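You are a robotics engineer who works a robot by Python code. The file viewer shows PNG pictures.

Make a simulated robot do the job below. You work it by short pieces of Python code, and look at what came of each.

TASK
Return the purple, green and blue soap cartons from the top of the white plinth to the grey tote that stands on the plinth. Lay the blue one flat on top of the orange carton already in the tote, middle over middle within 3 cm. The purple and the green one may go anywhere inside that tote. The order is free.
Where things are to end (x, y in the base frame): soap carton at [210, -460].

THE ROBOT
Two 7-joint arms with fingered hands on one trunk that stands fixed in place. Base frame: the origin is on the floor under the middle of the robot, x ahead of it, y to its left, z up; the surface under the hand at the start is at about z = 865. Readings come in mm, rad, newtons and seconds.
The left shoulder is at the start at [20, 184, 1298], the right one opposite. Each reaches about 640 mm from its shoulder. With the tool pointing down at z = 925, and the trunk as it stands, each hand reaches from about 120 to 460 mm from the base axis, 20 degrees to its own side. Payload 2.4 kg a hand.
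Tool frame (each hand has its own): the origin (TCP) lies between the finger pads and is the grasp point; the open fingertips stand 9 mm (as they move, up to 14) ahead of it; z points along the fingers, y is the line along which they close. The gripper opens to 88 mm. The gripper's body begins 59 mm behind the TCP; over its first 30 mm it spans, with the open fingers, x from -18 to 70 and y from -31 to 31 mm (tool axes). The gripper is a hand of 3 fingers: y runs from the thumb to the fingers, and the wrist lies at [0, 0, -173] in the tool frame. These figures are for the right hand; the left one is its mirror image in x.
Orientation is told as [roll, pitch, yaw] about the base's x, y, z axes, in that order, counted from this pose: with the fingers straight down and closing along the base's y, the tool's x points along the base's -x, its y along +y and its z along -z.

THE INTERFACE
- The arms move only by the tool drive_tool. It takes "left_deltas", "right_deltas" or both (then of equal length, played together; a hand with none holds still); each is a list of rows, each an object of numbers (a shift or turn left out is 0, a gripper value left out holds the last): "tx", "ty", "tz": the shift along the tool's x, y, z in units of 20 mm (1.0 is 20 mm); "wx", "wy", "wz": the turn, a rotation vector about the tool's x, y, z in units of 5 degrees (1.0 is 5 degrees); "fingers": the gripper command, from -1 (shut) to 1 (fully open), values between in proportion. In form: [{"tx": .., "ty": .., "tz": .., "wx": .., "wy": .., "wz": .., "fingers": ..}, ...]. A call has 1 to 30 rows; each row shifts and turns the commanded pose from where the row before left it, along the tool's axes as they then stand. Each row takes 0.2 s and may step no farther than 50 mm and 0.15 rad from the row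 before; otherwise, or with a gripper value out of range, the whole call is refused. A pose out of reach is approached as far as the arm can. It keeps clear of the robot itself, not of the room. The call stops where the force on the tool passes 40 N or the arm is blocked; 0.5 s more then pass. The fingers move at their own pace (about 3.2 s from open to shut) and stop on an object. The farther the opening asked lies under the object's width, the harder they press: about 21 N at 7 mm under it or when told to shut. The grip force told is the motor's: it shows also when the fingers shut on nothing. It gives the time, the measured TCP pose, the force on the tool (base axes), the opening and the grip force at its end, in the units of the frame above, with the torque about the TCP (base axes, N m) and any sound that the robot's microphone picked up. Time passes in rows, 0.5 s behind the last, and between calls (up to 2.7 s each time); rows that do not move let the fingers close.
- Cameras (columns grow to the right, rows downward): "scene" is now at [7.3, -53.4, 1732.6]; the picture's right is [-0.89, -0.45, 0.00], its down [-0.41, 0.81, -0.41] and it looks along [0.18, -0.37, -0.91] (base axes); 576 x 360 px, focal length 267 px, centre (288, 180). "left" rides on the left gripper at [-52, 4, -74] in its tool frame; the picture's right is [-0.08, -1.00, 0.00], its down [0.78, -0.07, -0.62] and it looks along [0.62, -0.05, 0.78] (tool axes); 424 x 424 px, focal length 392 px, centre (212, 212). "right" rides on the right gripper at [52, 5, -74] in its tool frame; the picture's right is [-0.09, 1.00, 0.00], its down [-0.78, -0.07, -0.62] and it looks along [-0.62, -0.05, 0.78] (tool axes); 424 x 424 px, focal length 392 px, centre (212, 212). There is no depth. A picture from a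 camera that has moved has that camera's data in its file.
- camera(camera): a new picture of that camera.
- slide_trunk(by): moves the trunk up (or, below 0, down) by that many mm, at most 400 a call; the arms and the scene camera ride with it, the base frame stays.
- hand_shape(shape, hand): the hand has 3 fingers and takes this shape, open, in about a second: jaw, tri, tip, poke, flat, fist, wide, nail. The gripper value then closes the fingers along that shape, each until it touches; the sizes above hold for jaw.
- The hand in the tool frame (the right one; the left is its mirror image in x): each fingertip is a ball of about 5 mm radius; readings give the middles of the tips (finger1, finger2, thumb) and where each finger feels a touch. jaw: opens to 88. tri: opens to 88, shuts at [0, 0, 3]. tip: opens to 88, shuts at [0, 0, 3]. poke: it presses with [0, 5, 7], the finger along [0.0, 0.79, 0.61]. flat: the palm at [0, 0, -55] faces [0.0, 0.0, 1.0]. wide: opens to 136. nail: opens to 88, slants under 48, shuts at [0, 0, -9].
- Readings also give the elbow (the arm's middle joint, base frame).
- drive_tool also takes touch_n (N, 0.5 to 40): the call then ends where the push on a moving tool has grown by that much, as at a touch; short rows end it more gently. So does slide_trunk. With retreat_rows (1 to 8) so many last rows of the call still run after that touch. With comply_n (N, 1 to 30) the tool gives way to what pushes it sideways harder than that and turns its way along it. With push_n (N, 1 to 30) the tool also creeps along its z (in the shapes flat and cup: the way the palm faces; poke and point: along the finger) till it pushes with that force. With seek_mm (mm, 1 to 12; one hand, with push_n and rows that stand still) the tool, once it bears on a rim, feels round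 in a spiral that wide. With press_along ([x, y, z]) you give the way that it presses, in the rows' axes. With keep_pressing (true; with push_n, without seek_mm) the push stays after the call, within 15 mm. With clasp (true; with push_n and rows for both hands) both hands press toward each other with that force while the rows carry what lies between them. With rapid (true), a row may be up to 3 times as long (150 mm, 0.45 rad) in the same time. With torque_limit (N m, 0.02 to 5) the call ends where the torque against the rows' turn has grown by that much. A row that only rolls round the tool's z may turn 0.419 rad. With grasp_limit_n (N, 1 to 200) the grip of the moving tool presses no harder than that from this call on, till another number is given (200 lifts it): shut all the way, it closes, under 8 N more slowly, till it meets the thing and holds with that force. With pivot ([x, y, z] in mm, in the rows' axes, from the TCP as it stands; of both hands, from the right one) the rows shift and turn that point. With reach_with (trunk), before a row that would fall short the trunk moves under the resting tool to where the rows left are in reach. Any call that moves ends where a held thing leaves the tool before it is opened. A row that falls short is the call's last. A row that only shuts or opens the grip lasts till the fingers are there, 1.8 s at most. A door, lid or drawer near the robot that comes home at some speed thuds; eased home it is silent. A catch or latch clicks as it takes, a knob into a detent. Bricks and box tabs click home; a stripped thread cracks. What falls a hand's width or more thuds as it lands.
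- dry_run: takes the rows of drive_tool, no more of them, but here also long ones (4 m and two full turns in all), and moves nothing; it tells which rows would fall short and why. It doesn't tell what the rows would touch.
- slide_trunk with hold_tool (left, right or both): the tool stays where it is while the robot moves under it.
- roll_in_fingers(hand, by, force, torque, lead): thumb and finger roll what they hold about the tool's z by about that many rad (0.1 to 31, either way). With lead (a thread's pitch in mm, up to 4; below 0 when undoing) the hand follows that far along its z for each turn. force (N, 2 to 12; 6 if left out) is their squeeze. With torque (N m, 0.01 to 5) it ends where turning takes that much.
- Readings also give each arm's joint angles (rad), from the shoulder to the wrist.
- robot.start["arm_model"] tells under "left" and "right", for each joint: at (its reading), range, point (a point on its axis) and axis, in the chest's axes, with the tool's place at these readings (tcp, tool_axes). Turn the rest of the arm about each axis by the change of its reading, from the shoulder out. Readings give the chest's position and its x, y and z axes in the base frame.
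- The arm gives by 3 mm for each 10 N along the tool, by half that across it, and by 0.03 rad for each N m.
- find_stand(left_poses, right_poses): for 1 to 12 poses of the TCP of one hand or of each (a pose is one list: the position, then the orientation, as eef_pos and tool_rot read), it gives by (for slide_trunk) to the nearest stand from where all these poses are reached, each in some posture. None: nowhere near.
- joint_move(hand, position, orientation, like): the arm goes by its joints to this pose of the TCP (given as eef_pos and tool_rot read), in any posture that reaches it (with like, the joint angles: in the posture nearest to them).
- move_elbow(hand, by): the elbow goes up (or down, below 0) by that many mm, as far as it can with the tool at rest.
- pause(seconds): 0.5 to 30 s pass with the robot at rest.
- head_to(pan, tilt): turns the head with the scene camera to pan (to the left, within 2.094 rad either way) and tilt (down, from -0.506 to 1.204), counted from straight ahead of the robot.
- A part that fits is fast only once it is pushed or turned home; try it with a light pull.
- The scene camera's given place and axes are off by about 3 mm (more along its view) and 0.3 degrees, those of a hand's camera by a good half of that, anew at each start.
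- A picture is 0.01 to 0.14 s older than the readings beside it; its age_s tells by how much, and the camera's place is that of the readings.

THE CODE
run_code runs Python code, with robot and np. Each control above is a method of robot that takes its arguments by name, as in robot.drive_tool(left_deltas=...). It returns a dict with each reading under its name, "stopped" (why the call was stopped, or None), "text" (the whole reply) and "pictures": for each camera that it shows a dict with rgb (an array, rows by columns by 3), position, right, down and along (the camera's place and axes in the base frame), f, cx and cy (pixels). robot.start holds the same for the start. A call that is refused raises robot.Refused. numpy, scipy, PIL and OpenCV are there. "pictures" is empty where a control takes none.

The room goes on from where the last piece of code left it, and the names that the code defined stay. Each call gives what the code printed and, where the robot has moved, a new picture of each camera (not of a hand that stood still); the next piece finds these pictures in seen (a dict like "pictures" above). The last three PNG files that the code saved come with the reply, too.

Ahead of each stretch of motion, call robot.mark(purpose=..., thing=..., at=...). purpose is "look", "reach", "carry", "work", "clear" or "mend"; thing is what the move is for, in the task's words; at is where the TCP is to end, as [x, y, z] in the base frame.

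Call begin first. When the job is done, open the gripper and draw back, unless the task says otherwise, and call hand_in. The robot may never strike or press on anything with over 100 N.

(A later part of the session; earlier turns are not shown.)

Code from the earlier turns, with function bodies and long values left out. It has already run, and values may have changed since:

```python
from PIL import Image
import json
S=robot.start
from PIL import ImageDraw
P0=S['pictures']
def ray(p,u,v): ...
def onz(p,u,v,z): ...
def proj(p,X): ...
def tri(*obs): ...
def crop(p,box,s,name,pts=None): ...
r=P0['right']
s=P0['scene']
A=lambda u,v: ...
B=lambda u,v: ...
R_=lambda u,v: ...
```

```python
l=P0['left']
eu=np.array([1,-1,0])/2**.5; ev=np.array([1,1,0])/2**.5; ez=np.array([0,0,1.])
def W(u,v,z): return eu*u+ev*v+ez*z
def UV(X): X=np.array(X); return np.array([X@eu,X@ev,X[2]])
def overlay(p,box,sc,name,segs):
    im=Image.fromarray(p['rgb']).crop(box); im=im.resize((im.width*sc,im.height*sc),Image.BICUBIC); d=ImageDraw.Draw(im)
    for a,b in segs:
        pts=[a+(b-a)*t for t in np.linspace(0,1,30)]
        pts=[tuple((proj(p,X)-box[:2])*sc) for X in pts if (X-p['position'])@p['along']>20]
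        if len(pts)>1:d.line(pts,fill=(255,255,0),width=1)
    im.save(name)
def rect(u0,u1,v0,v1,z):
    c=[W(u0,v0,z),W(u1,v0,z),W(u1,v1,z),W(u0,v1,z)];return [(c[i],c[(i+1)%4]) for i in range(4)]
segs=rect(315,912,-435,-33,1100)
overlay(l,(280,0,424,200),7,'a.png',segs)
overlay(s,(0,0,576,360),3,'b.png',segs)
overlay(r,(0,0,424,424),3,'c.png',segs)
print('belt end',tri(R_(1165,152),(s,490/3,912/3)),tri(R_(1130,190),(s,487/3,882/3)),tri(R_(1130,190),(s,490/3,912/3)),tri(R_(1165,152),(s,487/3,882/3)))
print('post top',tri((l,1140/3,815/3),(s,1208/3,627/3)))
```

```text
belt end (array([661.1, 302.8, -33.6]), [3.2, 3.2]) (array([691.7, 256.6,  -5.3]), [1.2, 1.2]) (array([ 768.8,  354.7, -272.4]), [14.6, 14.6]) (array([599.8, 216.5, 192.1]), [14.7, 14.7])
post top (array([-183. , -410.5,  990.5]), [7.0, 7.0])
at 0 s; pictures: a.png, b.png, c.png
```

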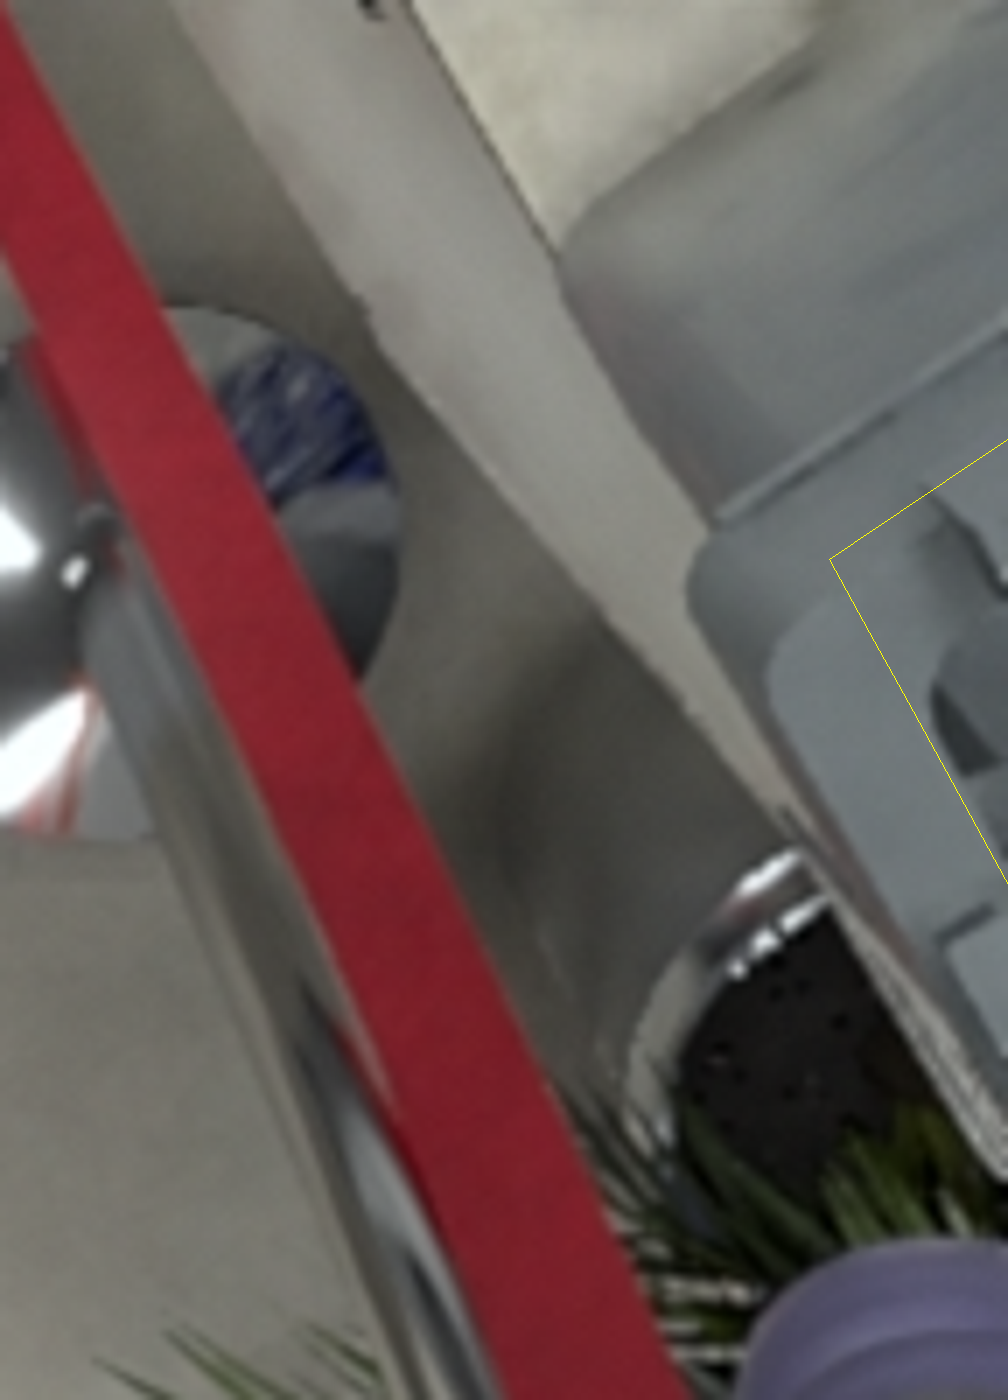

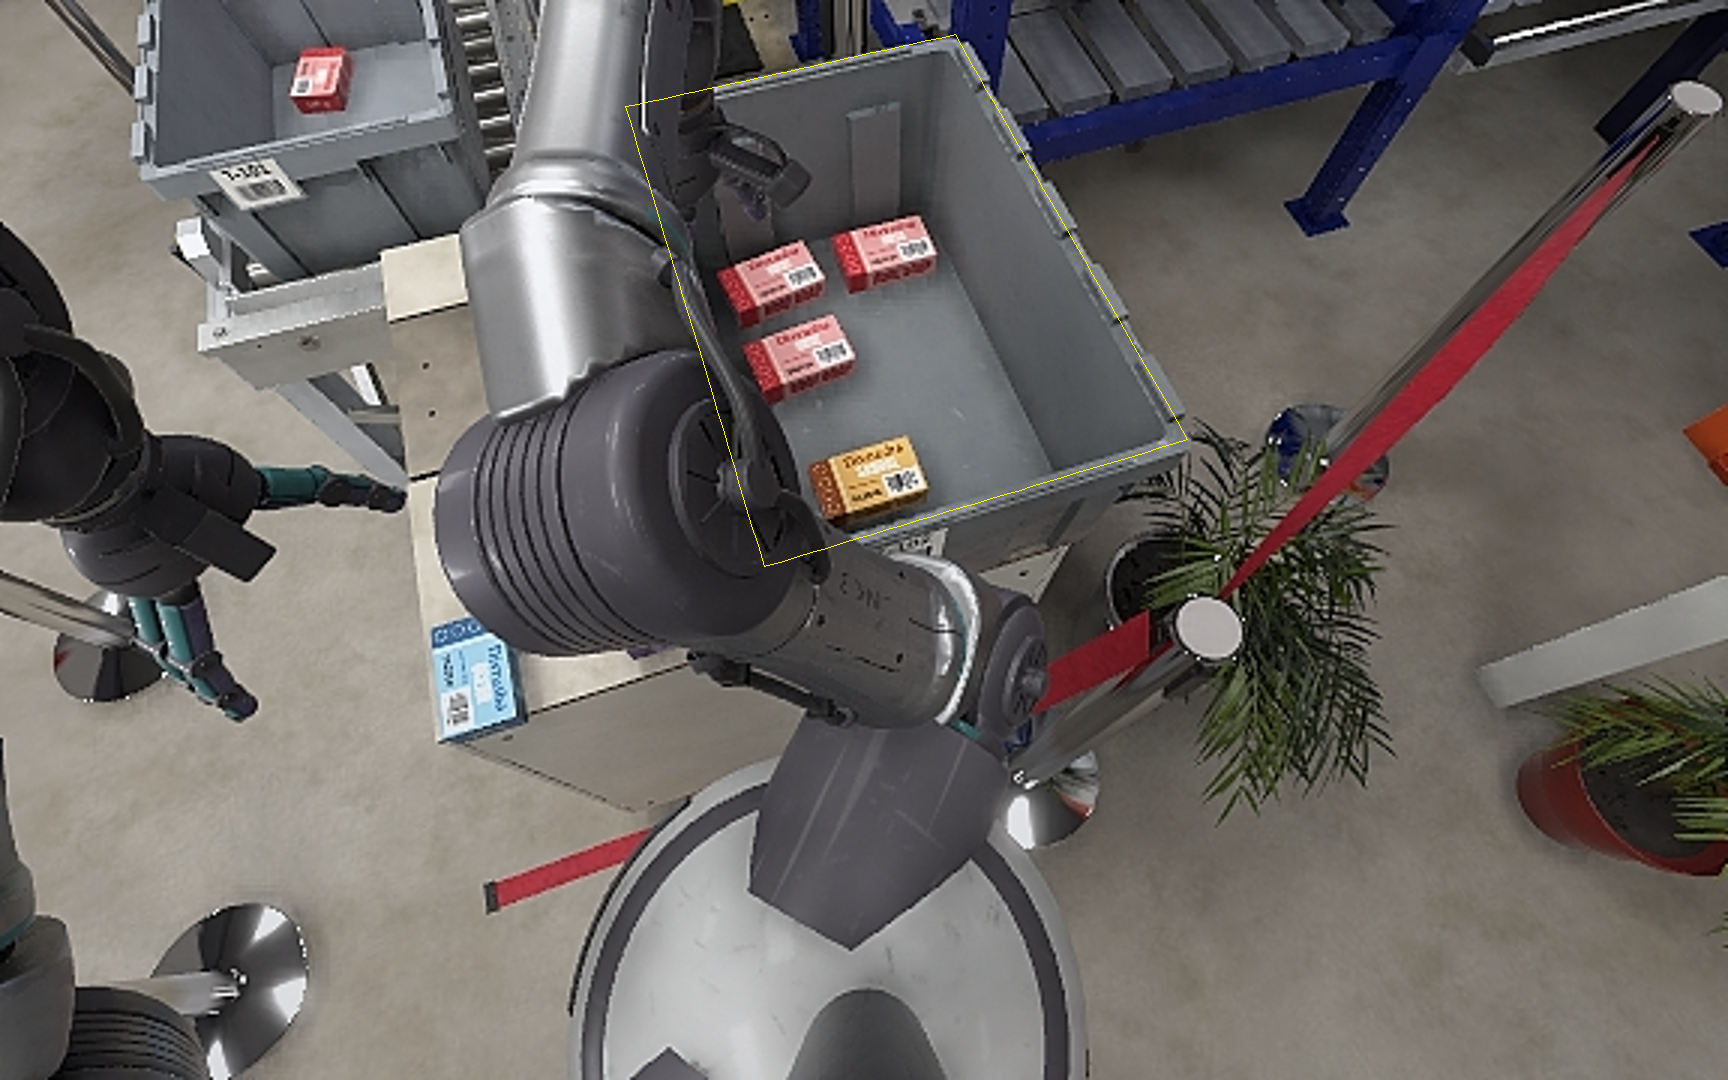

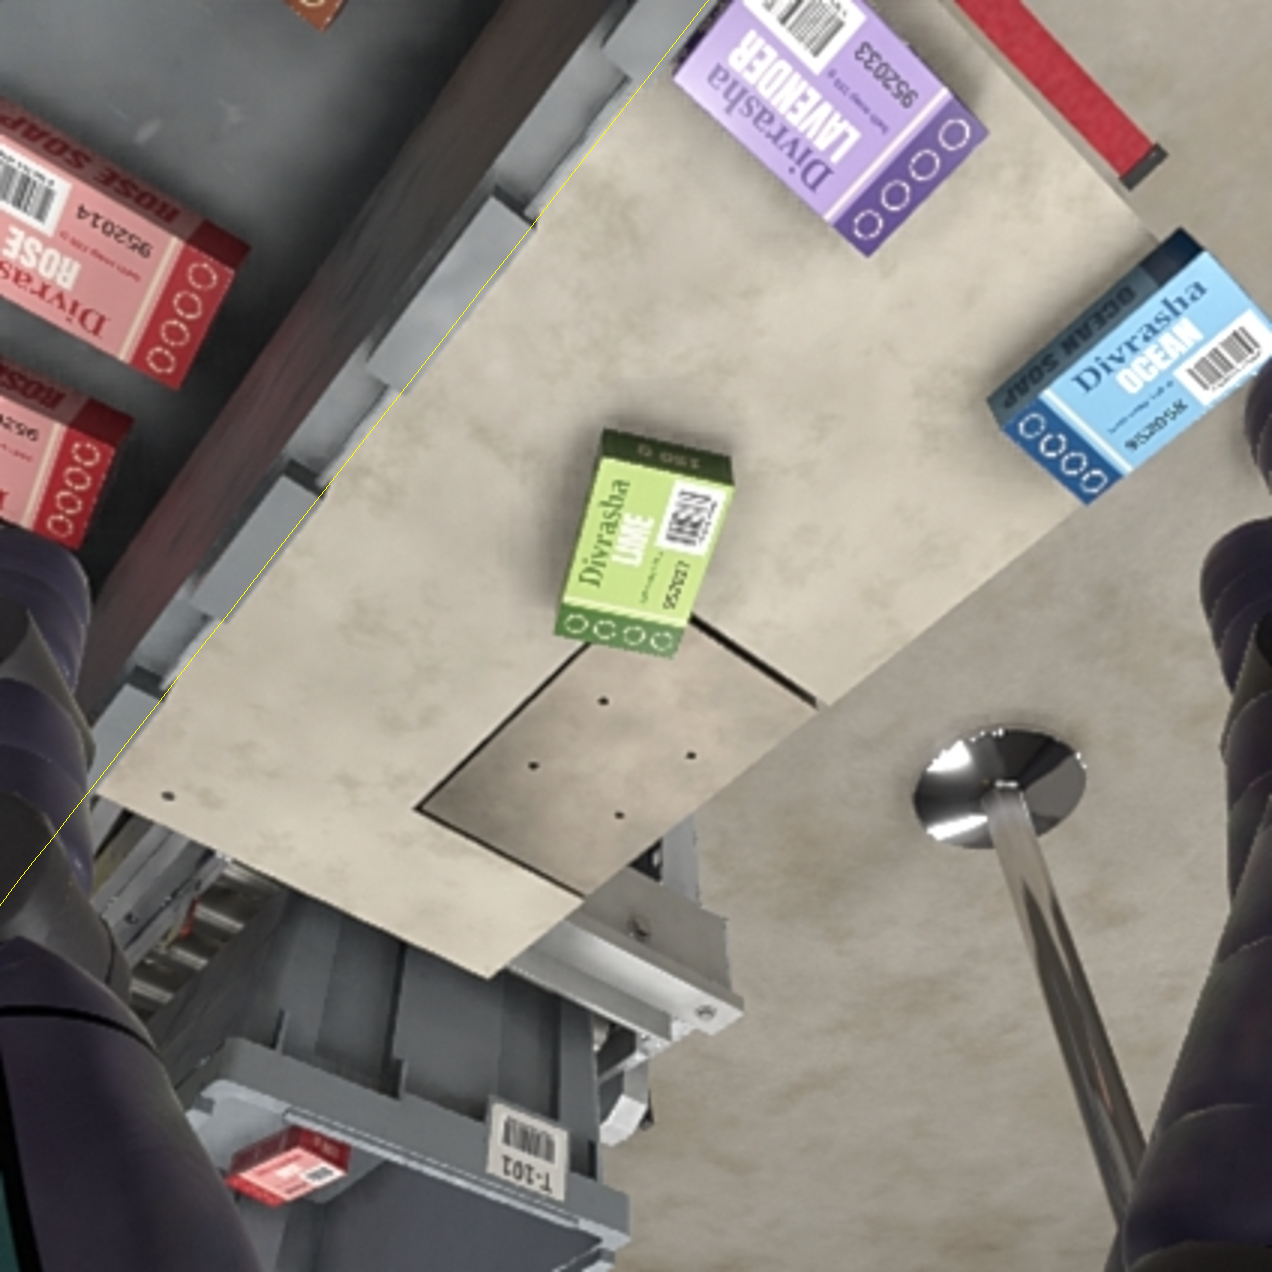

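```python
L_=lambda u,v:(l,280+u/7,v/7)
for z in (1090,1100,1110,1120,1130):
    print(z,'near L',[UV(onz(*L_(*c),z))[:2].round(0).tolist() for c in [(785,735),(900,930)]],'near S',[UV(onz(*B(*c),z))[:2].round(0).tolist() for c in [(410,1266),(1150,1052)]],'leftL',UV(onz(*L_(825,595),z))[:2],'leftR',[UV(onz(r,u/5,v/5,z))[:2].round(0).tolist() for u,v in [(1055,150),(893,380),(540,830),(275,1165)]])
print('bottom corner',UV(onz(*L_(560,260),862)),UV(onz(*L_(700,115),862)),'plinth edge',UV(onz(*L_(480,125),862)),UV(onz(*A(900,710),862)))
from scipy.spatial.transform import Rotation as Rot
from scipy.optimize import minimize, least_squares
AM=S['arm_model']['right']
q0=np.array(AM['at']);PT=np.array(AM['point']);AX=np.array(AM['axis']);AX/=np.linalg.norm(AX,axis=1)[:,None];RG=np.array(AM['range'])
def fk(q,H):
    R=np.eye(3);t=np.array([0,0,H],float);pts=[];axs=[]
    for i in range(7):
        pts.append(R@PT[i]+t);axs.append(R@AX[i])
        Ri=Rot.from_rotvec(AX[i]*(q[i]-q0[i])).as_matrix()
        t=t+R@(PT[i]-Ri@PT[i]);R=R@Ri
    return R@np.array(AM['tcp'])+t,R@np.array(AM['tool_axes']).T,np.array(pts),np.array(axs)
print(fk(q0,1298.2)[0])
D0=np.diag([-1.,1,-1])
def rpy2R(a): return Rot.from_euler('xyz',a).as_matrix()@D0
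def R2rpy(R): return Rot.from_matrix(R@D0).as_euler('xyz')
def ori(az,tilt=0):
    # az: azimuth (deg) of tool x (camera side); tilt>0: fingers lean toward the camera side (camera on top)
    return Rot.from_euler('z',az,degrees=True).as_matrix()@Rot.from_euler('y',-tilt,degrees=True).as_matrix()@np.diag([1.,-1,-1])
for nm,p,az in [('purple',[324,-226,880],-135),('purple',[324,-226,880],45),('blue',[476,-64,880],-45),('blue',[476,-64,880],135),('green',[565,-334,880],-19)]:
    for t in ((0,) if nm=='purple' else (0,25,-25) if nm=='blue' else (0,45,60)):
        try:
            o=robot.find_stand(right_poses=[list(map(float,p))+R2rpy(ori(az,t)).tolist()]);print(nm,az,t,o['text'])
        except robot.Refused as e: print(nm,az,t,e)
```

```text
1090 near L [[300.0, -60.0], [300.0, -103.0]] near S [[314.0, -124.0], [310.0, -431.0]] leftL [313.7 -43.4] leftR [[407.0, -33.0], [457.0, -30.0], [584.0, -30.0], [711.0, -30.0]]
1100 near L [[299.0, -54.0], [299.0, -95.0]] near S [[310.0, -122.0], [306.0, -425.0]] leftL [312.4 -37.5] leftR [[405.0, -34.0], [453.0, -32.0], [577.0, -32.0], [701.0, -32.0]]
1110 near L [[298.0, -47.0], [298.0, -88.0]] near S [[305.0, -121.0], [302.0, -419.0]] leftL [311.1 -31.5] leftR [[403.0, -36.0], [450.0, -33.0], [571.0, -33.0], [690.0, -33.0]]
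1120 near L [[297.0, -41.0], [297.0, -80.0]] near S [[301.0, -119.0], [298.0, -413.0]] leftL [309.8 -25.6] leftR [[401.0, -37.0], [447.0, -35.0], [564.0, -35.0], [680.0, -35.0]]
1130 near L [[296.0, -35.0], [296.0, -73.0]] near S [[297.0, -118.0], [293.0, -406.0]] leftL [308.5 -19.6] leftR [[399.0, -39.0], [444.0, -36.0], [557.0, -36.0], [670.0, -37.0]]
bottom corner [330.3 -73.  862. ] [365.8 -65.8 862. ] plinth edge [329.9 -38.  862. ] [330.5 160.9 862. ]
[ 228.8 -305.9 1381.4]
purple -135 0 by: -100.0
purple 45 0 by: -100.0
blue -45 0 by: None
blue -45 25 by: None
blue -45 -25 by: None
blue 135 0 by: None
blue 135 25 by: None
blue 135 -25 by: None
green -19 0 by: None
green -19 45 by: None
green -19 60 by: -300.0
at 0 s; pictures: scene
```

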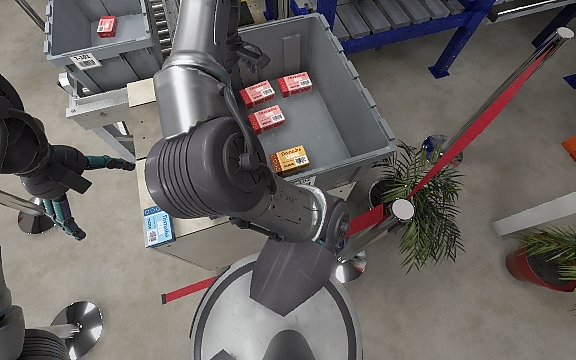

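```python
cur={'p':np.array(S['right_eef_pos'],float),'R':rpy2R(S['right_tool_rot'])}
def row(p0,R0,p1,R1,f=None):
    t=R0.T@(np.array(p1,float)-p0)/20; w=Rot.from_matrix(R0.T@R1).as_rotvec(degrees=True)/5
    d=dict(tx=t[0],ty=t[1],tz=t[2],wx=w[0],wy=w[1],wz=w[2])
    if f is not None:d['fingers']=f
    return {k:float(v) for k,v in d.items()}
def rows_for(poses):
    p,R=cur['p'],cur['R'];out=[]
    for x in poses:
        out.append(row(p,R,x[0],x[1],x[2] if len(x)>2 else None));p,R=np.array(x[0],float),x[1]
    return out
o=robot.dry_run(right_deltas=rows_for([([335,-215,1100],ori(-135)),([324,-226,880],ori(-135))]));print(o)
o=robot.dry_run(right_deltas=rows_for([([335,-215,1125],ori(-135))]+[([x,-184,1125],ori(-135)) for x in (440,450,460,470,480,490,500)]));print(o['text'])
for x in (420,430,440,450,460,470,480):
    print(x,robot.find_stand(right_poses=[[x,-184,1125]+R2rpy(ori(-135)).tolist()])['text'])
```

```text
{'stopped': None, 'text': 'every row is in reach\nright fingertips at the last pose, as now bent (base frame): [[283.0, -197.0, 877.0], [294.0, -185.0, 877.0], [358.0, -261.0, 878.0]]', 'every row is in reach': '', 'right fingertips at the last pose, as now bent (base frame)': [[283.0, -197.0, 877.0], [294.0, -185.0, 877.0], [358.0, -261.0, 878.0]], 'pictures': {}}
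right hand would fall short: row 2, 7, 8 (row 2: the arm would meet the other arm; short by 58.0 mm and 0.0 rad; no clear posture reaches the last pose from here; it does with the tool turned by [-0.367, -0.367, 0.0] rad about the base axes; with reach_with the robot looks for a place from which the rows are in reach)
right fingertips at the last pose, as now bent (base frame): [[459.0, -155.0, 1122.0], [470.0, -144.0, 1122.0], [534.0, -219.0, 1123.0]]
420 by: 0.0
430 by: 0.0
440 by: 0.0
450 by: 0.0
460 by: None
470 by: None
480 by: None
at 0 s; pictures: scene
```

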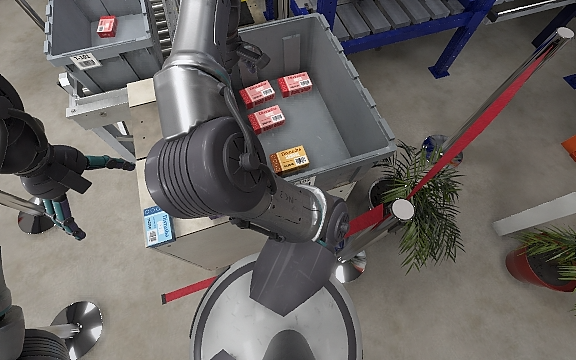

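```python
RZ=1114.
def rimpts():
    u0,u1,v0,v1,rr=299,898,-433,-32,15
    P=[]
    for u in np.arange(u0+rr,u1-rr,6):P+= [(u,v0),(u,v1),(u,v0+20),(u,v1-20)]
    for v in np.arange(v0+rr,v1-rr,6):P+= [(u0,v),(u1,v),(u0+25,v)]
    for a in np.linspace(0,np.pi/2,6):P.append((u0+rr-rr*np.cos(a),v1-rr+rr*np.sin(a)))
    return np.array([W(u,v,RZ) for u,v in P])
from scipy.spatial import cKDTree
RIM=rimpts();KT=cKDTree(RIM[:,:2])
def dtote(X):
    X=np.atleast_2d(X);d=KT.query(X[:,:2])[0];return np.hypot(d,np.maximum(X[:,2]-RZ,0))
def seg(a,b,n=25):return a+(b-a)*np.linspace(0,1,n)[:,None]
L1,L2=240.7,222.4
def elbow(Wr,H,sw):
    Sh=np.array([20,-184,H]);d=Wr-Sh;D=np.linalg.norm(d)
    if D>L1+L2:return None
    n=d/D;a=(L1**2-L2**2+D*D)/(2*D);h=np.sqrt(L1**2-a*a)
    up=ez-n*n[2];up/=np.linalg.norm(up);lf=np.cross(up,n)
    return Sh+n*a+h*(np.cos(np.radians(sw))*up+np.sin(np.radians(sw))*lf)
def clr(Wr,H,sw):
    E=elbow(Wr,H,sw);Sh=np.array([20,-184,H])
    return min(dtote(seg(Sh,E)).min(),dtote(seg(E,Wr)).min()),dtote(E)[0]
G=np.array([565,-334,882.]);ga=np.radians(-19.2);gd=np.array([np.cos(ga),np.sin(ga),0])
for sft in (0,15,30,48):
  for daz in (0,-15):
    for Dm in (455,):
      best=[]
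      for t in range(20,86,5):
        R=ori(-19.2+daz,t);Wr=G-gd*sft-R[:,2]*173
        hd=np.hypot(Wr[0]-20,Wr[1]+184)
        for H in range(900,1300,5):
            D=np.hypot(hd,H-Wr[2])
            if D>Dm:continue
            for sw in range(0,121,15):
                c=clr(Wr,H,sw);best.append((round(c[0]),round(c[1]),t,H,sw,round(D)))
      print(sft,daz)
      for tm in (40,50,60,70,80):
        b=[x for x in best if x[2]<=tm]
        if b:print('   ',max(b))
```

```text
0 0
    (45, 75, 40, 1020, 90, 454)
    (73, 104, 50, 1000, 90, 433)
    (87, 120, 60, 990, 90, 416)
    (96, 131, 70, 960, 90, 404)
    (101, 137, 80, 930, 90, 396)
0 -15
    (76, 107, 50, 1010, 90, 442)
    (93, 127, 60, 990, 90, 427)
    (103, 140, 70, 960, 90, 415)
    (109, 147, 80, 925, 90, 408)
15 0
    (66, 96, 40, 1035, 90, 440)
    (85, 118, 50, 1015, 90, 419)
    (97, 133, 60, 980, 90, 401)
    (105, 142, 70, 970, 90, 389)
    (109, 148, 80, 935, 90, 381)
15 -15
    (68, 99, 40, 1025, 90, 447)
    (91, 124, 50, 1005, 90, 427)
    (104, 142, 60, 970, 90, 411)
    (113, 153, 70, 960, 90, 400)
    (117, 160, 80, 925, 90, 393)
30 0
    (80, 112, 40, 1040, 90, 425)
    (96, 131, 50, 1010, 90, 404)
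    (106, 144, 60, 990, 90, 387)
    (112, 153, 70, 960, 90, 374)
    (112, 153, 70, 960, 90, 374)
30 -15
    (85, 117, 40, 1020, 90, 432)
    (102, 139, 50, 1005, 90, 412)
    (114, 154, 60, 970, 90, 397)
    (121, 165, 70, 955, 90, 386)
    (125, 171, 80, 935, 90, 379)
48 0
    (94, 128, 40, 1035, 90, 407)
    (107, 145, 50, 1000, 90, 385)
    (111, 151, 55, 1005, 90, 377)
    (111, 151, 55, 1005, 90, 377)
    (111, 151, 55, 1005, 90, 377)
48 -15
    (99, 135, 40, 1025, 90, 414)
    (113, 154, 50, 1010, 90, 395)
    (123, 168, 60, 985, 90, 379)
    (129, 178, 70, 955, 90, 368)
    (133, 184, 80, 915, 90, 361)
at 0 s; pictures: none, as the robot has not moved
```

```python
def ik(p,R,H,sw,qi=None):
    p=np.array(p,float);E=elbow(p-R[:,2]*173.1,H,sw)
    if E is None:return None
    def f(q):
        a,Ra,pts,_=fk(q,H)
        return np.r_[(a-p)/100,Rot.from_matrix(Ra@R.T).as_rotvec(),(pts[3]-E)/300]
    o=least_squares(f,np.array([1.5,-.1,-2,1,-1.5,1,0]) if qi is None else qi)
    return o.x
def show(nm,p,R,Hs,sws):
    for H in Hs:
        for sw in sws:
            Wr=np.array(p)-R[:,2]*173.1
            if elbow(Wr,H,sw) is None:continue
            q=ik(p,R,H,sw);ok=np.all((q>RG[:,0])&(q<RG[:,1]))
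            print(nm,H,sw,'clr',np.round(clr(Wr,H,sw)),'E',elbow(Wr,H,sw).round(0),q.round(2).tolist(),'' if ok else 'LIMIT')
print('cam extent',onz(*B(285,415),1455),onz(*B(285,415),1470))
show('purple',[324,-226,880],ori(-135),(1298,1240),(20,40,60,80))
show('purple put',W(430,-322,886),ori(135),(1298,1240),(20,40,60))
show('green put u',W(555,-322,886),ori(-45,40),(1270,1230),(20,40,60))
show('green put diag',W(551,-286,886),ori(-90,40),(1298,1260,1220),(20,40,60))
show('blue put+',W(475,-180,920),ori(-135,20),(1298,1240),(20,40,60))
show('blue put-',W(475,-180,920),ori(-135,-20),(1298,1240),(20,40,60))
```

```text
cam extent [ 170.4 -322.2 1455. ] [ 161.6 -307.7 1470. ]
purple 1298 20 clr [ 98. 171.] E [ 257. -174. 1259.] [1.51, -0.07, -0.28, 1.34, -2.11, 0.32, -0.14] 
purple 1298 40 clr [101. 175.] E [ 249. -136. 1242.] [1.42, -0.26, -0.57, 1.34, -1.68, 0.53, -0.31] 
purple 1298 60 clr [101. 174.] E [ 233. -106. 1217.] [1.28, -0.42, -0.9, 1.34, -1.42, 0.75, -0.3] LIMIT
purple 1298 80 clr [101. 169.] E [ 210.  -88. 1185.] [1.07, -0.51, -1.27, 1.34, -1.2, 0.97, -0.23] LIMIT
purple 1240 20 clr [100. 174.] E [ 259. -167. 1257.] [1.75, -0.1, -0.28, 1.59, -2.06, 0.34, -0.22] 
purple 1240 40 clr [101. 181.] E [ 252. -121. 1236.] [1.65, -0.32, -0.56, 1.59, -1.67, 0.58, -0.39] 
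purple 1240 60 clr [101. 184.] E [ 237.  -86. 1203.] [1.48, -0.5, -0.88, 1.59, -1.44, 0.84, -0.38] LIMIT
purple 1240 80 clr [101. 183.] E [ 215.  -66. 1162.] [1.23, -0.62, -1.27, 1.59, -1.24, 1.09, -0.31] LIMIT
purple put 1298 20 clr [ 76. 133.] E [  88. -408. 1244.] [1.2, 1.22, 0.06, 1.04, -2.5, 0.49, 0.56] 
purple put 1298 40 clr [ 77. 122.] E [ 114. -395. 1231.] [1.17, 1.06, -0.22, 1.04, -2.02, 0.63, 0.35] 
purple put 1298 60 clr [ 74. 103.] E [ 132. -379. 1211.] [1.07, 0.9, -0.45, 1.04, -1.66, 0.8, 0.28] 
purple put 1240 20 clr [ 80. 136.] E [  98. -412. 1245.] [1.9, 1.18, -0.62, 1.32, -2.43, 0.49, 0.46] 
purple put 1240 40 clr [ 83. 123.] E [ 133. -396. 1226.] [1.63, 1.02, -0.66, 1.32, -1.96, 0.67, 0.23] 
purple put 1240 60 clr [ 80. 100.] E [ 157. -378. 1198.] [1.4, 0.86, -0.76, 1.32, -1.64, 0.88, 0.15] 
green put u 1270 20 clr [57. 81.] E [  84. -402. 1192.] [0.94, 1.18, 0.3, 0.83, -1.16, 0.52, -3.73] LIMIT
green put u 1270 40 clr [57. 73.] E [ 104. -392. 1182.] [0.98, 1.05, -0.06, 0.83, -0.95, 0.65, -3.59] LIMIT
green put u 1270 60 clr [51. 60.] E [ 117. -379. 1167.] [0.93, 0.91, -0.34, 0.83, -0.75, 0.76, -3.45] LIMIT
green put u 1230 20 clr [67. 90.] E [  96. -410. 1198.] [1.48, 1.21, -0.22, 1.09, -1.09, 0.57, -3.81] LIMIT
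green put u 1230 40 clr [68. 82.] E [ 123. -397. 1183.] [1.36, 1.05, -0.41, 1.09, -0.93, 0.73, -3.65] LIMIT
green put u 1230 60 clr [58. 65.] E [ 142. -380. 1161.] [1.21, 0.89, -0.59, 1.09, -0.76, 0.87, -3.48] LIMIT
green put diag 1298 20 clr [79. 98.] E [ 150. -364. 1204.] [1.11, 0.86, 0.08, 0.85, -1.98, -0.24, -1.96] 
green put diag 1298 40 clr [75. 89.] E [ 164. -346. 1194.] [1.09, 0.72, -0.23, 0.85, 1.09, 0.1, -4.72] LIMIT
green put diag 1298 60 clr [63. 72.] E [ 172. -328. 1180.] [1.03, 0.59, -0.51, 0.85, -0.88, 0.06, -2.43] 
green put diag 1260 20 clr [ 91. 110.] E [ 164. -370. 1210.] [1.41, 0.87, -0.16, 1.12, 0.85, 0.26, -4.8] LIMIT
green put diag 1260 40 clr [85. 97.] E [ 186. -347. 1196.] [1.34, 0.7, -0.41, 1.12, 0.35, 0.14, -3.99] LIMIT
green put diag 1260 60 clr [65. 70.] E [ 198. -322. 1174.] [1.23, 0.55, -0.65, 1.12, -0.63, 0.18, -2.71] 
green put diag 1220 20 clr [ 95. 114.] E [ 172. -370. 1211.] [1.67, 0.85, -0.38, 1.32, 0.71, 0.26, -4.67] LIMIT
green put diag 1220 40 clr [84. 94.] E [ 199. -343. 1193.] [1.54, 0.67, -0.57, 1.32, 0.01, 0.18, -3.68] LIMIT
green put diag 1220 60 clr [50. 55.] E [ 214. -316. 1166.] [1.39, 0.5, -0.77, 1.32, -0.7, 0.26, -2.68] 
blue put+ 1298 20 clr [ 61. 168.] E [ 214. -325. 1280.] [1.6, 0.59, -0.31, 1.33, -3.3, 0.34, 0.32] LIMIT
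blue put+ 1298 40 clr [ 50. 148.] E [ 233. -291. 1262.] [1.51, 0.41, -0.54, 1.33, -2.46, 0.4, -0.28] 
blue put+ 1298 60 clr [ 39. 122.] E [ 240. -260. 1235.] [1.37, 0.24, -0.78, 1.33, -1.95, 0.58, -0.56] 
blue put+ 1240 20 clr [ 59. 164.] E [ 217. -317. 1276.] [1.87, 0.54, -0.48, 1.54, -3.23, 0.34, 0.22] LIMIT
blue put+ 1240 40 clr [ 46. 140.] E [ 240. -280. 1254.] [1.73, 0.34, -0.68, 1.54, -2.4, 0.43, -0.42] 
blue put+ 1240 60 clr [ 30. 112.] E [ 252. -247. 1220.] [1.56, 0.18, -0.9, 1.54, -1.92, 0.64, -0.69] 
blue put- 1298 20 clr [119. 164.] E [ 151. -384. 1269.] [1.54, 0.96, -0.27, 1.16, -2.11, 0.77, -1.08] 
blue put- 1298 40 clr [117. 150.] E [ 175. -362. 1253.] [1.43, 0.79, -0.49, 1.16, -1.76, 0.95, -1.17] 
blue put- 1298 60 clr [107. 126.] E [ 190. -340. 1229.] [1.3, 0.63, -0.69, 1.16, -1.47, 1.15, -1.18] 
blue put- 1240 20 clr [120. 162.] E [ 157. -380. 1266.] [1.91, 0.89, -0.6, 1.39, -2.12, 0.8, -1.11] 
blue put- 1240 40 clr [117. 145.] E [ 189. -356. 1246.] [1.72, 0.72, -0.73, 1.39, -1.79, 1.01, -1.21] 
blue put- 1240 60 clr [ 99. 107.] E [ 209. -331. 1215.] [1.53, 0.57, -0.89, 1.39, -1.52, 1.24, -1.24]
at 0 s; pictures: none, as the robot has not moved
```

```python
from scipy.interpolate import PchipInterpolator
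st={'H':1298.2,'az':180.,'tilt':0.}
def upd(o,pr=True):
    cur['p']=np.array(o['right_eef_pos'],float);cur['R']=rpy2R(o['right_tool_rot']);st['H']=o['chest position'][2];st['q']=np.array(o['right_joint angles']);st['o']=o
    if pr:
        print('\n'.join(x for x in o['text'].split('\n') if not x.startswith(('left_','chest axes','head','trunk','right_shape'))))
        _,_,pts,_=fk(st['q'],st['H'])
        print('stopped',o['stopped'],'UV',UV(cur['p']),'arm clr',round(min(dtote(seg(pts[1],pts[3])).min(),dtote(seg(pts[3],pts[5])).min())),'elbow clr',dtote(pts[3]).round())
    return o
def path(wps,vmax=42,wmax=0.12,start=None,ease=(True,True)):
    # wps: (pos, az, tilt); smooth path from the present pose
    s0=np.r_[cur['p'],st['az'],st['tilt']] if start is None else np.r_[start[0],start[1],start[2]]
    K=np.array([s0]+[np.r_[np.array(p,float),a,t] for p,a,t in wps])
    cost=lambda d:np.maximum(np.linalg.norm(d[:,:3],axis=1)/vmax,np.radians(np.hypot(d[:,3],d[:,4]))/wmax)
    T=np.r_[0,np.cumsum(cost(np.diff(K,axis=0)))]
    F=PchipInterpolator(T,K);tt=np.linspace(0,T[-1],600);C=np.r_[0,np.cumsum(cost(np.diff(F(tt),axis=0)))]
    n=2
    while True:
        i=np.arange(n);w=np.ones(n)
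        if ease[0]:w=np.minimum(w,(i+1)/2.5)
        if ease[1]:w=np.minimum(w,(n-i)/3.2)
        if w.sum()>=C[-1]:break
        n+=1
    X=F(np.interp(np.cumsum(w)/w.sum()*C[-1],C,tt))
    return [(x[:3],ori(x[3],x[4])) for x in X]
def go(wps,f=None,dry=False,left=None,vmax=42,wmax=0.12,**kw):
    ps=path(wps,vmax,wmax);rows=rows_for(ps)
    if f is not None:rows[0]['fingers']=f
    a=dict(right_deltas=rows)
    if left is not None:a['left_deltas']=left(len(rows))
    d=robot.dry_run(**a);print(len(rows),'rows;',d['text'].split('\n')[0])
    if dry or 'every row' not in d['text']:return d
    o=robot.drive_tool(**a,**kw);st['az'],st['tilt']=wps[-1][1:3]
    return upd(o)
def leftrows(n):
    m=min(n,9);w=np.sin(np.pi*(np.arange(m)+.5)/m);w=w/w.sum()
    return [dict(ty=float(230/20*x),tx=float(-50/20*x)) for x in w]+[dict(tx=0.)]*(n-m)
PUR=np.array([324.5,-226.5,880.])
robot.mark(purpose='reach',thing='purple soap carton',at=PUR.tolist())
o=go([([322,-222,1190],215,0),([328,-223,985],225,0)],left=leftrows)
print(o['left_eef_pos'] if 'left_eef_pos' in o else o['text'])
```

```text
13 rows; every row is in reach
t: 3.0
right_eef_pos: [327.2, -221.6, 985.1]
right_tool_rot: [0.003, -0.002, 0.786]
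right_ft_force: [0.3, 0.1, 0.3]
right_moment: [-0.04, 0.01, 0.02]
right_opening: 88.0
right_finger_force: 0.1
right_fingertips: [[8.3, 48.4, 4.1], [-7.9, 49.3, 3.4], [0.1, -49.8, 3.0]]
right_joint angles: [1.943, -0.08, -0.229, 1.726, -2.306, 0.332, -0.033]
right_elbow: [251.7, -168.8, 1363.0]
left joints allow a turn about the tool's z of: [2.094, -4.189]
right joints allow a turn about the tool's z of: [3.316, -3.316]
chest position: [0.0, 0.1, 1298.3]
stopped None UV [388.1  74.7 985.1] arm clr 115 elbow clr [264.]
[321.1, 176.7, 1410.4]
at 3 s; pictures: scene, right, left
```

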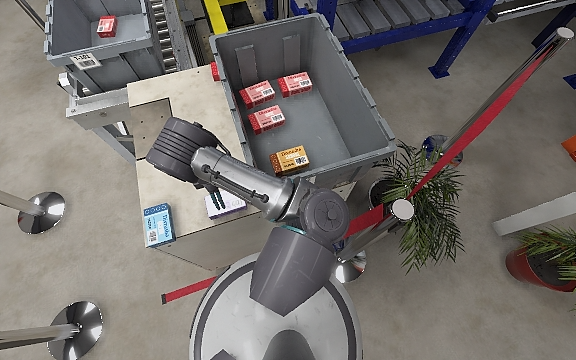

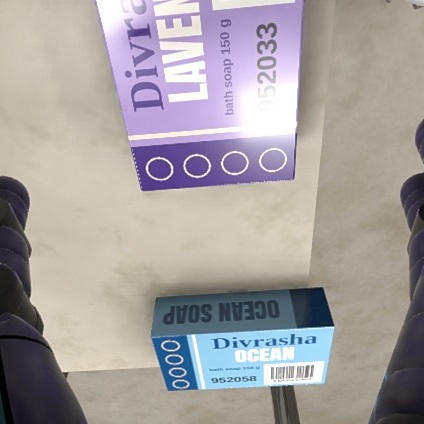

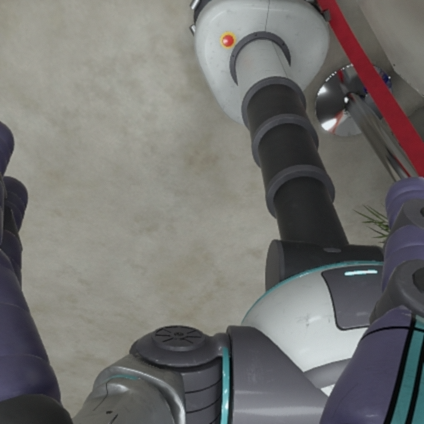

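```python
P1=dict(seen);r1=P1['right'];s1=P1['scene']
crop(r1,(0,0,424,424),3,'a.png')
overlay(s1,(120,0,420,260),5,'b.png',rect(299,898,-433,-32,1112))
print(r1['position'])
```

```text
[ 287.4 -255.2 1059.5]
at 3 s; pictures: a.png, b.png
```

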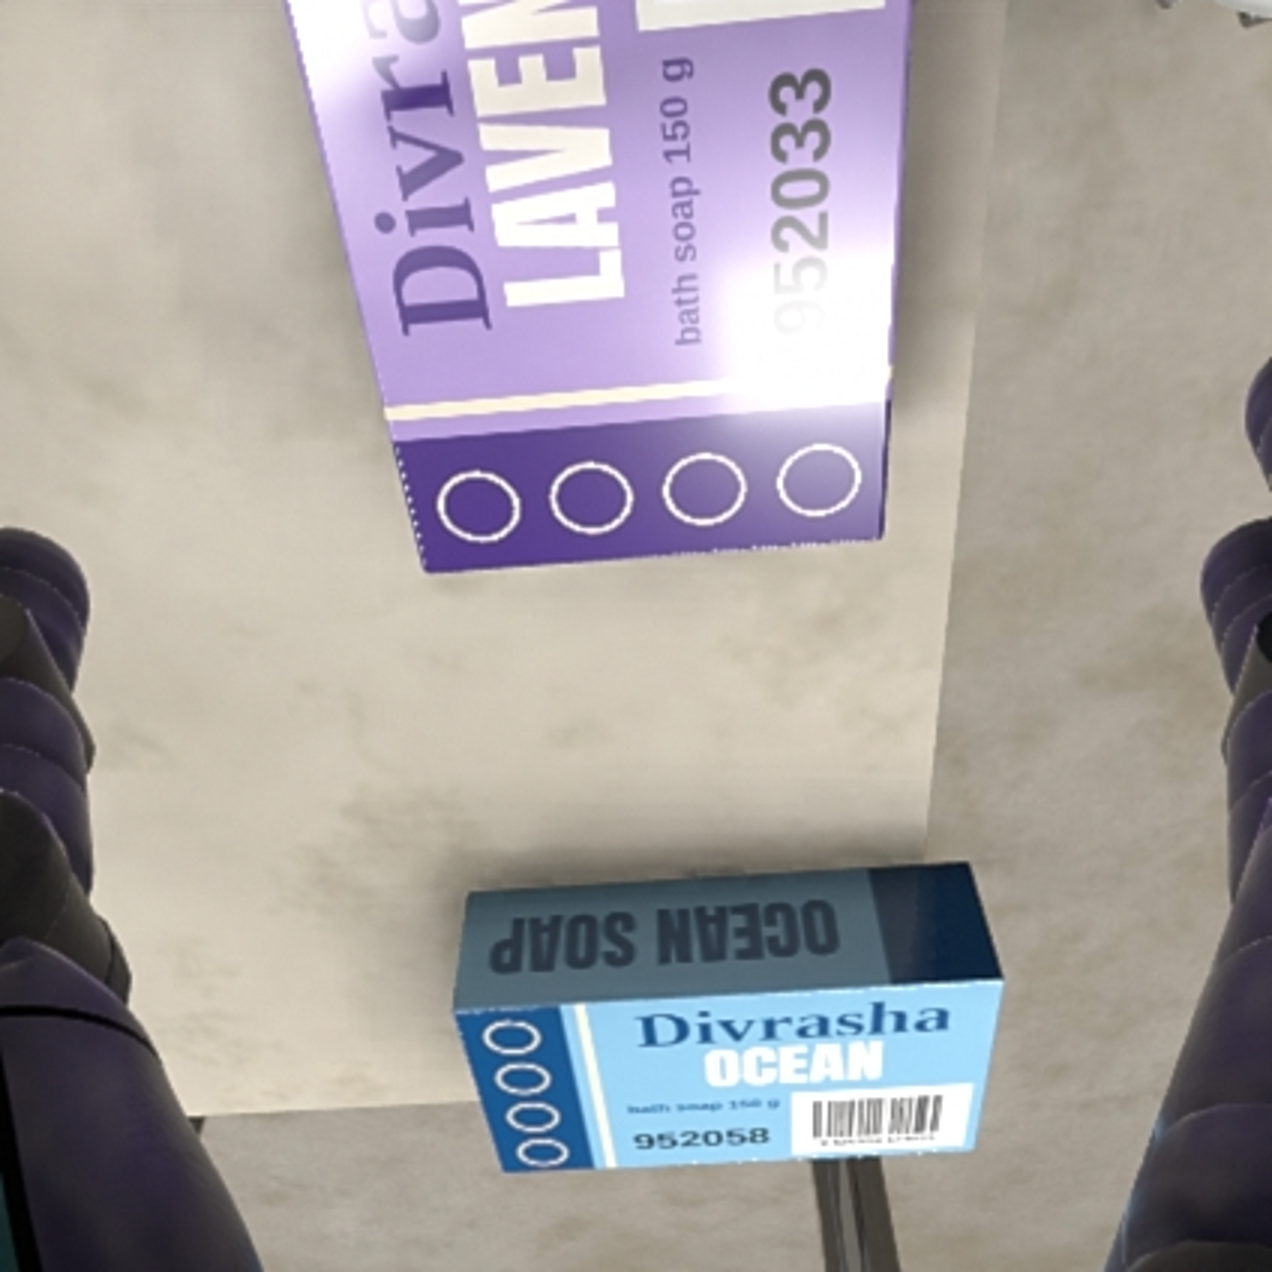

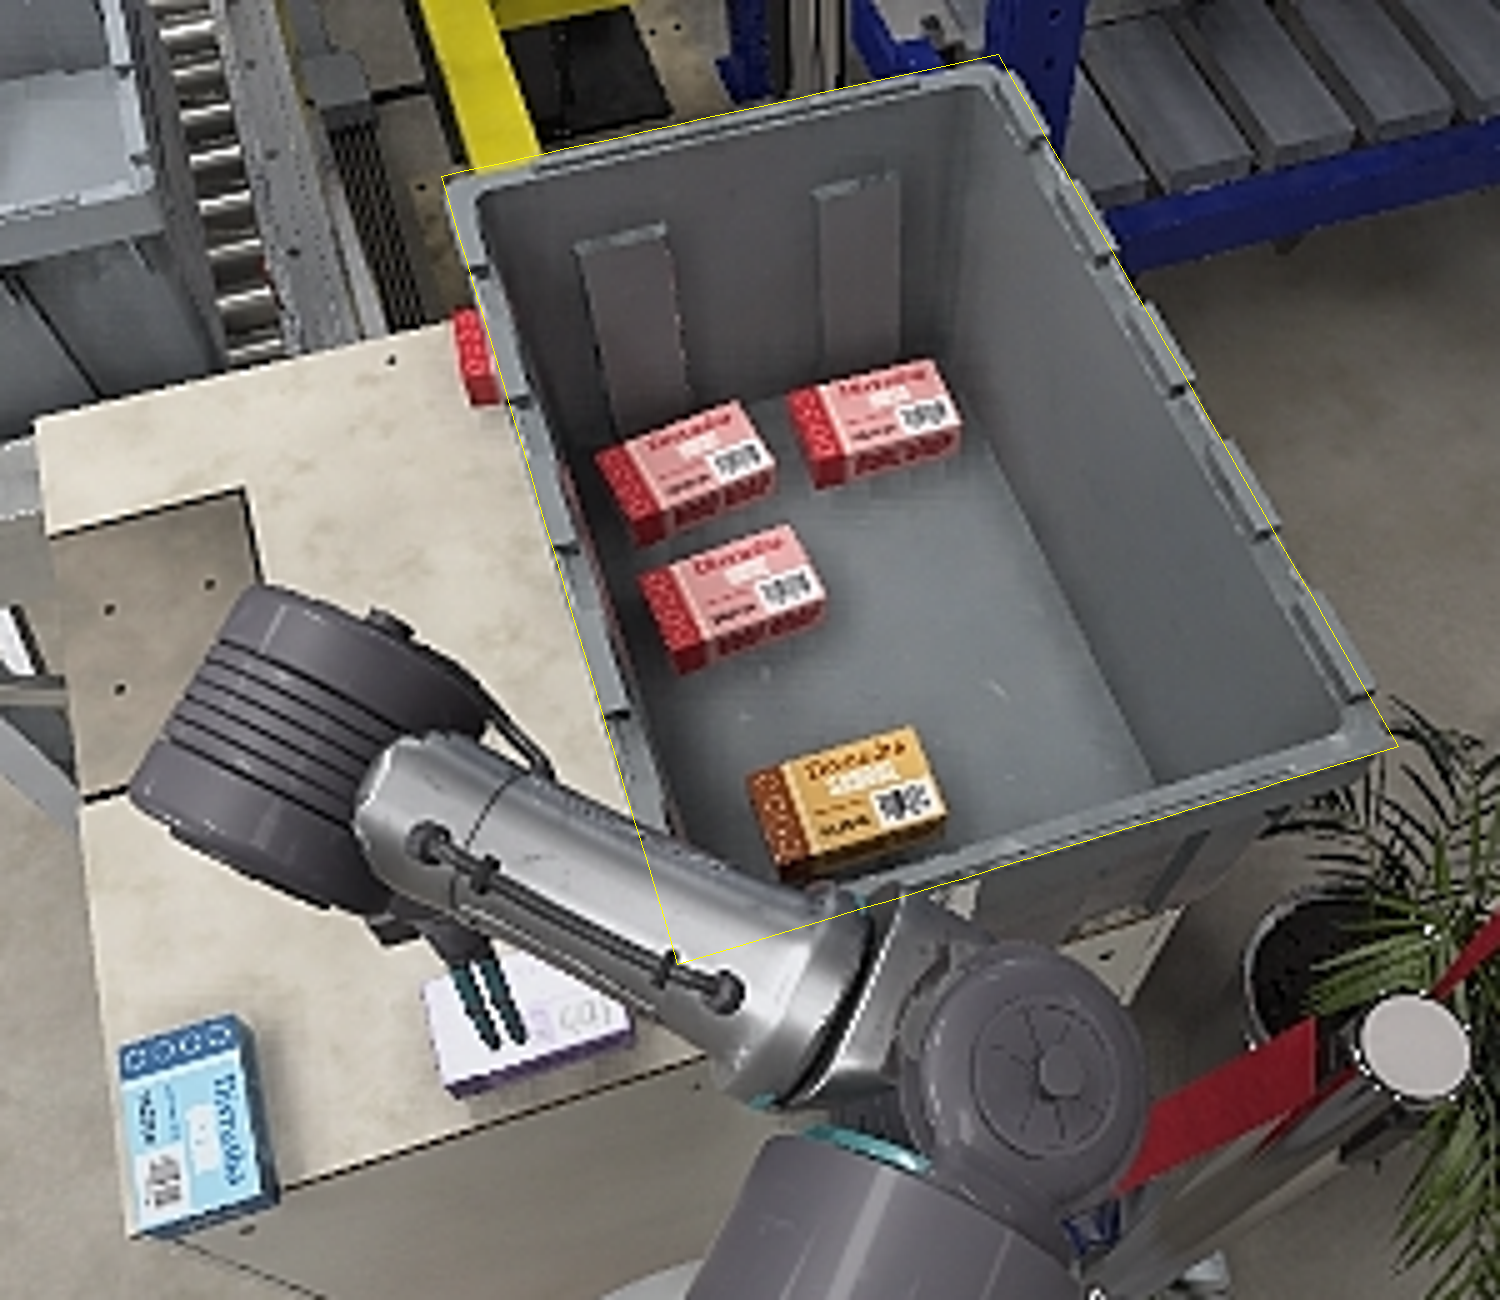

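```python
R1=lambda u,v:(r1,u/3,v/3); Rb=lambda u,v:(r,212+u/6,v/6); S1=lambda u,v:(s1,120+u/5,v/5)
for nm,a,b in [('p1',(425,573),(464,516)),('p2',(881,538),(707,264)),('bt1',(454,1011),(731,857)),('bt2',(1003,979),(1143,502)),('bt3',(503,1173),(903,1010)),('bb1',(469,892),(699,800)),('bb2',(969,862),(1089,455))]:
    X,e=tri(R1(*a),Rb(*b));print(nm,X,e,UV(X))
for c in [(425,573),(287,0),(881,538),(911,0),(454,1011),(1003,979),(503,1173),(974,1151)]:print(UV(onz(*R1(*c),898)))
print('purple far',UV(onz(*Rb(73,160),898)))
for nm,cs in dict(orange=[(747,773),(912,726),(947,812),(780,864)],red1=[(637,573),(790,523),(826,593),(675,647)],red3=[(786,390),(934,359),(963,422),(814,460)]).items():
    print(nm,[UV(onz(*S1(*c),903))[:2].round().tolist() for c in cs])
```

```text
p1 [ 390.7 -211.   908.8] [0.1, 0.1] [425.5 127.1 908.8]
p2 [ 340.4 -158.6  905.2] [0.9, 0.9] [352.8 128.6 905.2]
bt1 [ 488.9 -138.   906.2] [0.1, 0.1] [443.3 248.1 906.2]
bt2 [403.7 -50.  903.8] [0.4, 0.4] [320.8 250.1 903.8]
bt3 [540.3 -86.6 906.4] [0.2, 0.2] [443.3 320.8 906.4]
bb1 [ 489.6 -138.2  872.3] [0.3, 0.3] [443.9 248.5 872.3]
bb2 [403.6 -50.8 871.1] [0.1, 0.1] [321.3 249.5 871.1]
[428.4 134.6 898. ]
[428.3  48.1 898. ]
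[352.2 134.2 898. ]
[352.   54.6 898. ]
[446.4 260.1 898. ]
[318.8 258.9 898. ]
[446.8 337.2 898. ]
[318.2 336.9 898. ]
purple far [427.8   7.1 898. ]
orange [[511.0, -117.0], [511.0, -242.0], [437.0, -242.0], [435.0, -118.0]]
red1 [[705.0, -87.0], [714.0, -213.0], [642.0, -219.0], [630.0, -97.0]]
red3 [[846.0, -251.0], [840.0, -378.0], [768.0, -377.0], [768.0, -250.0]]
at 3 s; pictures: none, as the robot has not moved
```

```python
PUR=W(389.5,68,886)
robot.mark(purpose='reach',thing='purple soap carton',at=PUR.tolist())
rows=rows_for(path([(PUR,225,0)],vmax=30))+[dict(fingers=-1)]
o=upd(robot.drive_tool(right_deltas=rows))
```

```text
t: 8.3
right_eef_pos: [328.4, -229.7, 898.2]
right_tool_rot: [-0.072, 0.0, 0.789]
right_ft_force: [1.5, -1.0, 31.6]
right_moment: [-1.29, -1.27, 0.02]
right_opening: 32.1
right_finger_force: 21.0
right_fingertips: [[7.8, -12.9, -7.7], [-8.4, 19.0, 3.9], [0.6, -47.1, -1.5]]
right_touch: [-, [-7.1, 17.1, 4.2], [0.0, -52.5, 2.0]]
right_joint angles: [1.602, -0.021, -0.187, 1.445, -2.238, 0.175, -0.091]
right_elbow: [260.6, -184.9, 1281.3]
right joints allow a turn about the tool's z of: [3.316, -3.316]
chest position: [-0.2, 1.3, 1298.7]
stopped None UV [394.6  69.8 898.2] arm clr 98 elbow clr [187.]
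at 8 s; pictures: scene, right
```

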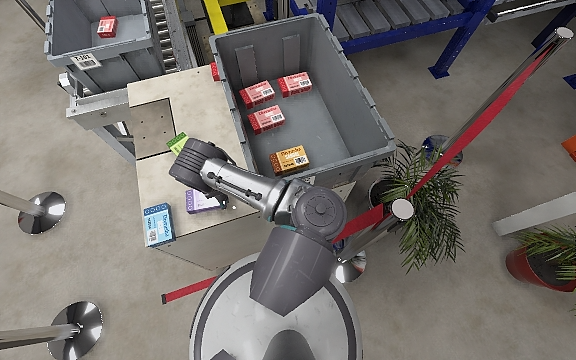

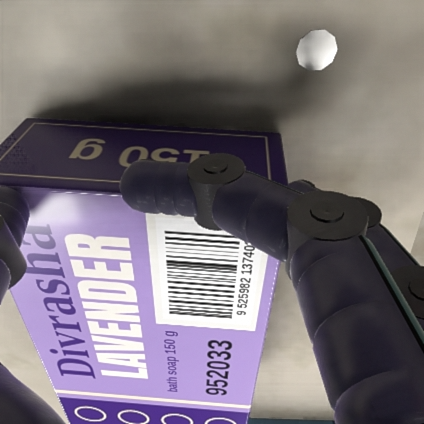

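```python
P2=dict(seen);r2=P2['right'];s2=P2['scene']
crop(r2,(0,0,424,424),3,'a.png')
crop(s2,(130,120,280,260),9,'b.png')
for x in rows:print({k:round(v,2) for k,v in x.items()})
print(o['text']);print(UV(r2['position']))
```

```text
{'tx': 0.03, 'ty': -0.01, 'tz': 0.49, 'wx': 0.03, 'wy': 0.02, 'wz': 0.01}
{'tx': 0.07, 'ty': -0.01, 'tz': 0.97, 'wx': 0.0, 'wy': 0.0, 'wz': 0.0}
{'tx': 0.08, 'ty': -0.02, 'tz': 1.22, 'wx': 0.0, 'wy': 0.0, 'wz': 0.0}
{'tx': 0.08, 'ty': -0.02, 'tz': 1.14, 'wx': 0.0, 'wy': 0.0, 'wz': 0.0}
{'tx': 0.05, 'ty': -0.01, 'tz': 0.76, 'wx': 0.0, 'wy': 0.0, 'wz': 0.0}
{'tx': 0.03, 'ty': -0.01, 'tz': 0.38, 'wx': 0.0, 'wy': 0.0, 'wz': 0.0}
{'fingers': -1}
t: 8.3
left_eef_pos: [319.5, 178.0, 1411.6]
left_tool_rot: [-0.001, -0.002, -0.001]
left_ft_force: [-0.5, 0.2, -0.1]
left_moment: [0.0, 0.01, -0.03]
left_opening: 87.9
left_finger_force: 0.2
left_shape: jaw
left_fingertips: [[-8.2, 49.4, 3.6], [8.1, 49.2, 3.0], [0.2, -50.2, 2.9]]
left_joint angles: [2.562, 0.483, 1.115, 1.147, 2.332, 1.984, -0.949]
left_elbow: [150.8, 274.4, 1478.4]
right_eef_pos: [328.4, -229.7, 898.2]
right_tool_rot: [-0.072, 0.0, 0.789]
right_ft_force: [1.5, -1.0, 31.6]
right_moment: [-1.29, -1.27, 0.02]
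right_opening: 32.1
right_finger_force: 21.0
right_shape: jaw
right_fingertips: [[7.8, -12.9, -7.7], [-8.4, 19.0, 3.9], [0.6, -47.1, -1.5]]
right_touch: [-, [-7.1, 17.1, 4.2], [0.0, -52.5, 2.0]]
right_joint angles: [1.602, -0.021, -0.187, 1.445, -2.238, 0.175, -0.091]
right_elbow: [260.6, -184.9, 1281.3]
right joints allow a turn about the tool's z of: [3.316, -3.316]
trunk travel left (down, up): [-512.0, 318.0]
chest position: [-0.2, 1.3, 1298.7]
chest axes: [[1.0, 0.0, 0.0013], [0.0, 1.0, -0.0011], [-0.0013, 0.0011, 1.0]]
head pan, tilt: [-1.103, 1.148]
[386.   16.1 971.2]
at 8 s; pictures: a.png, b.png
```

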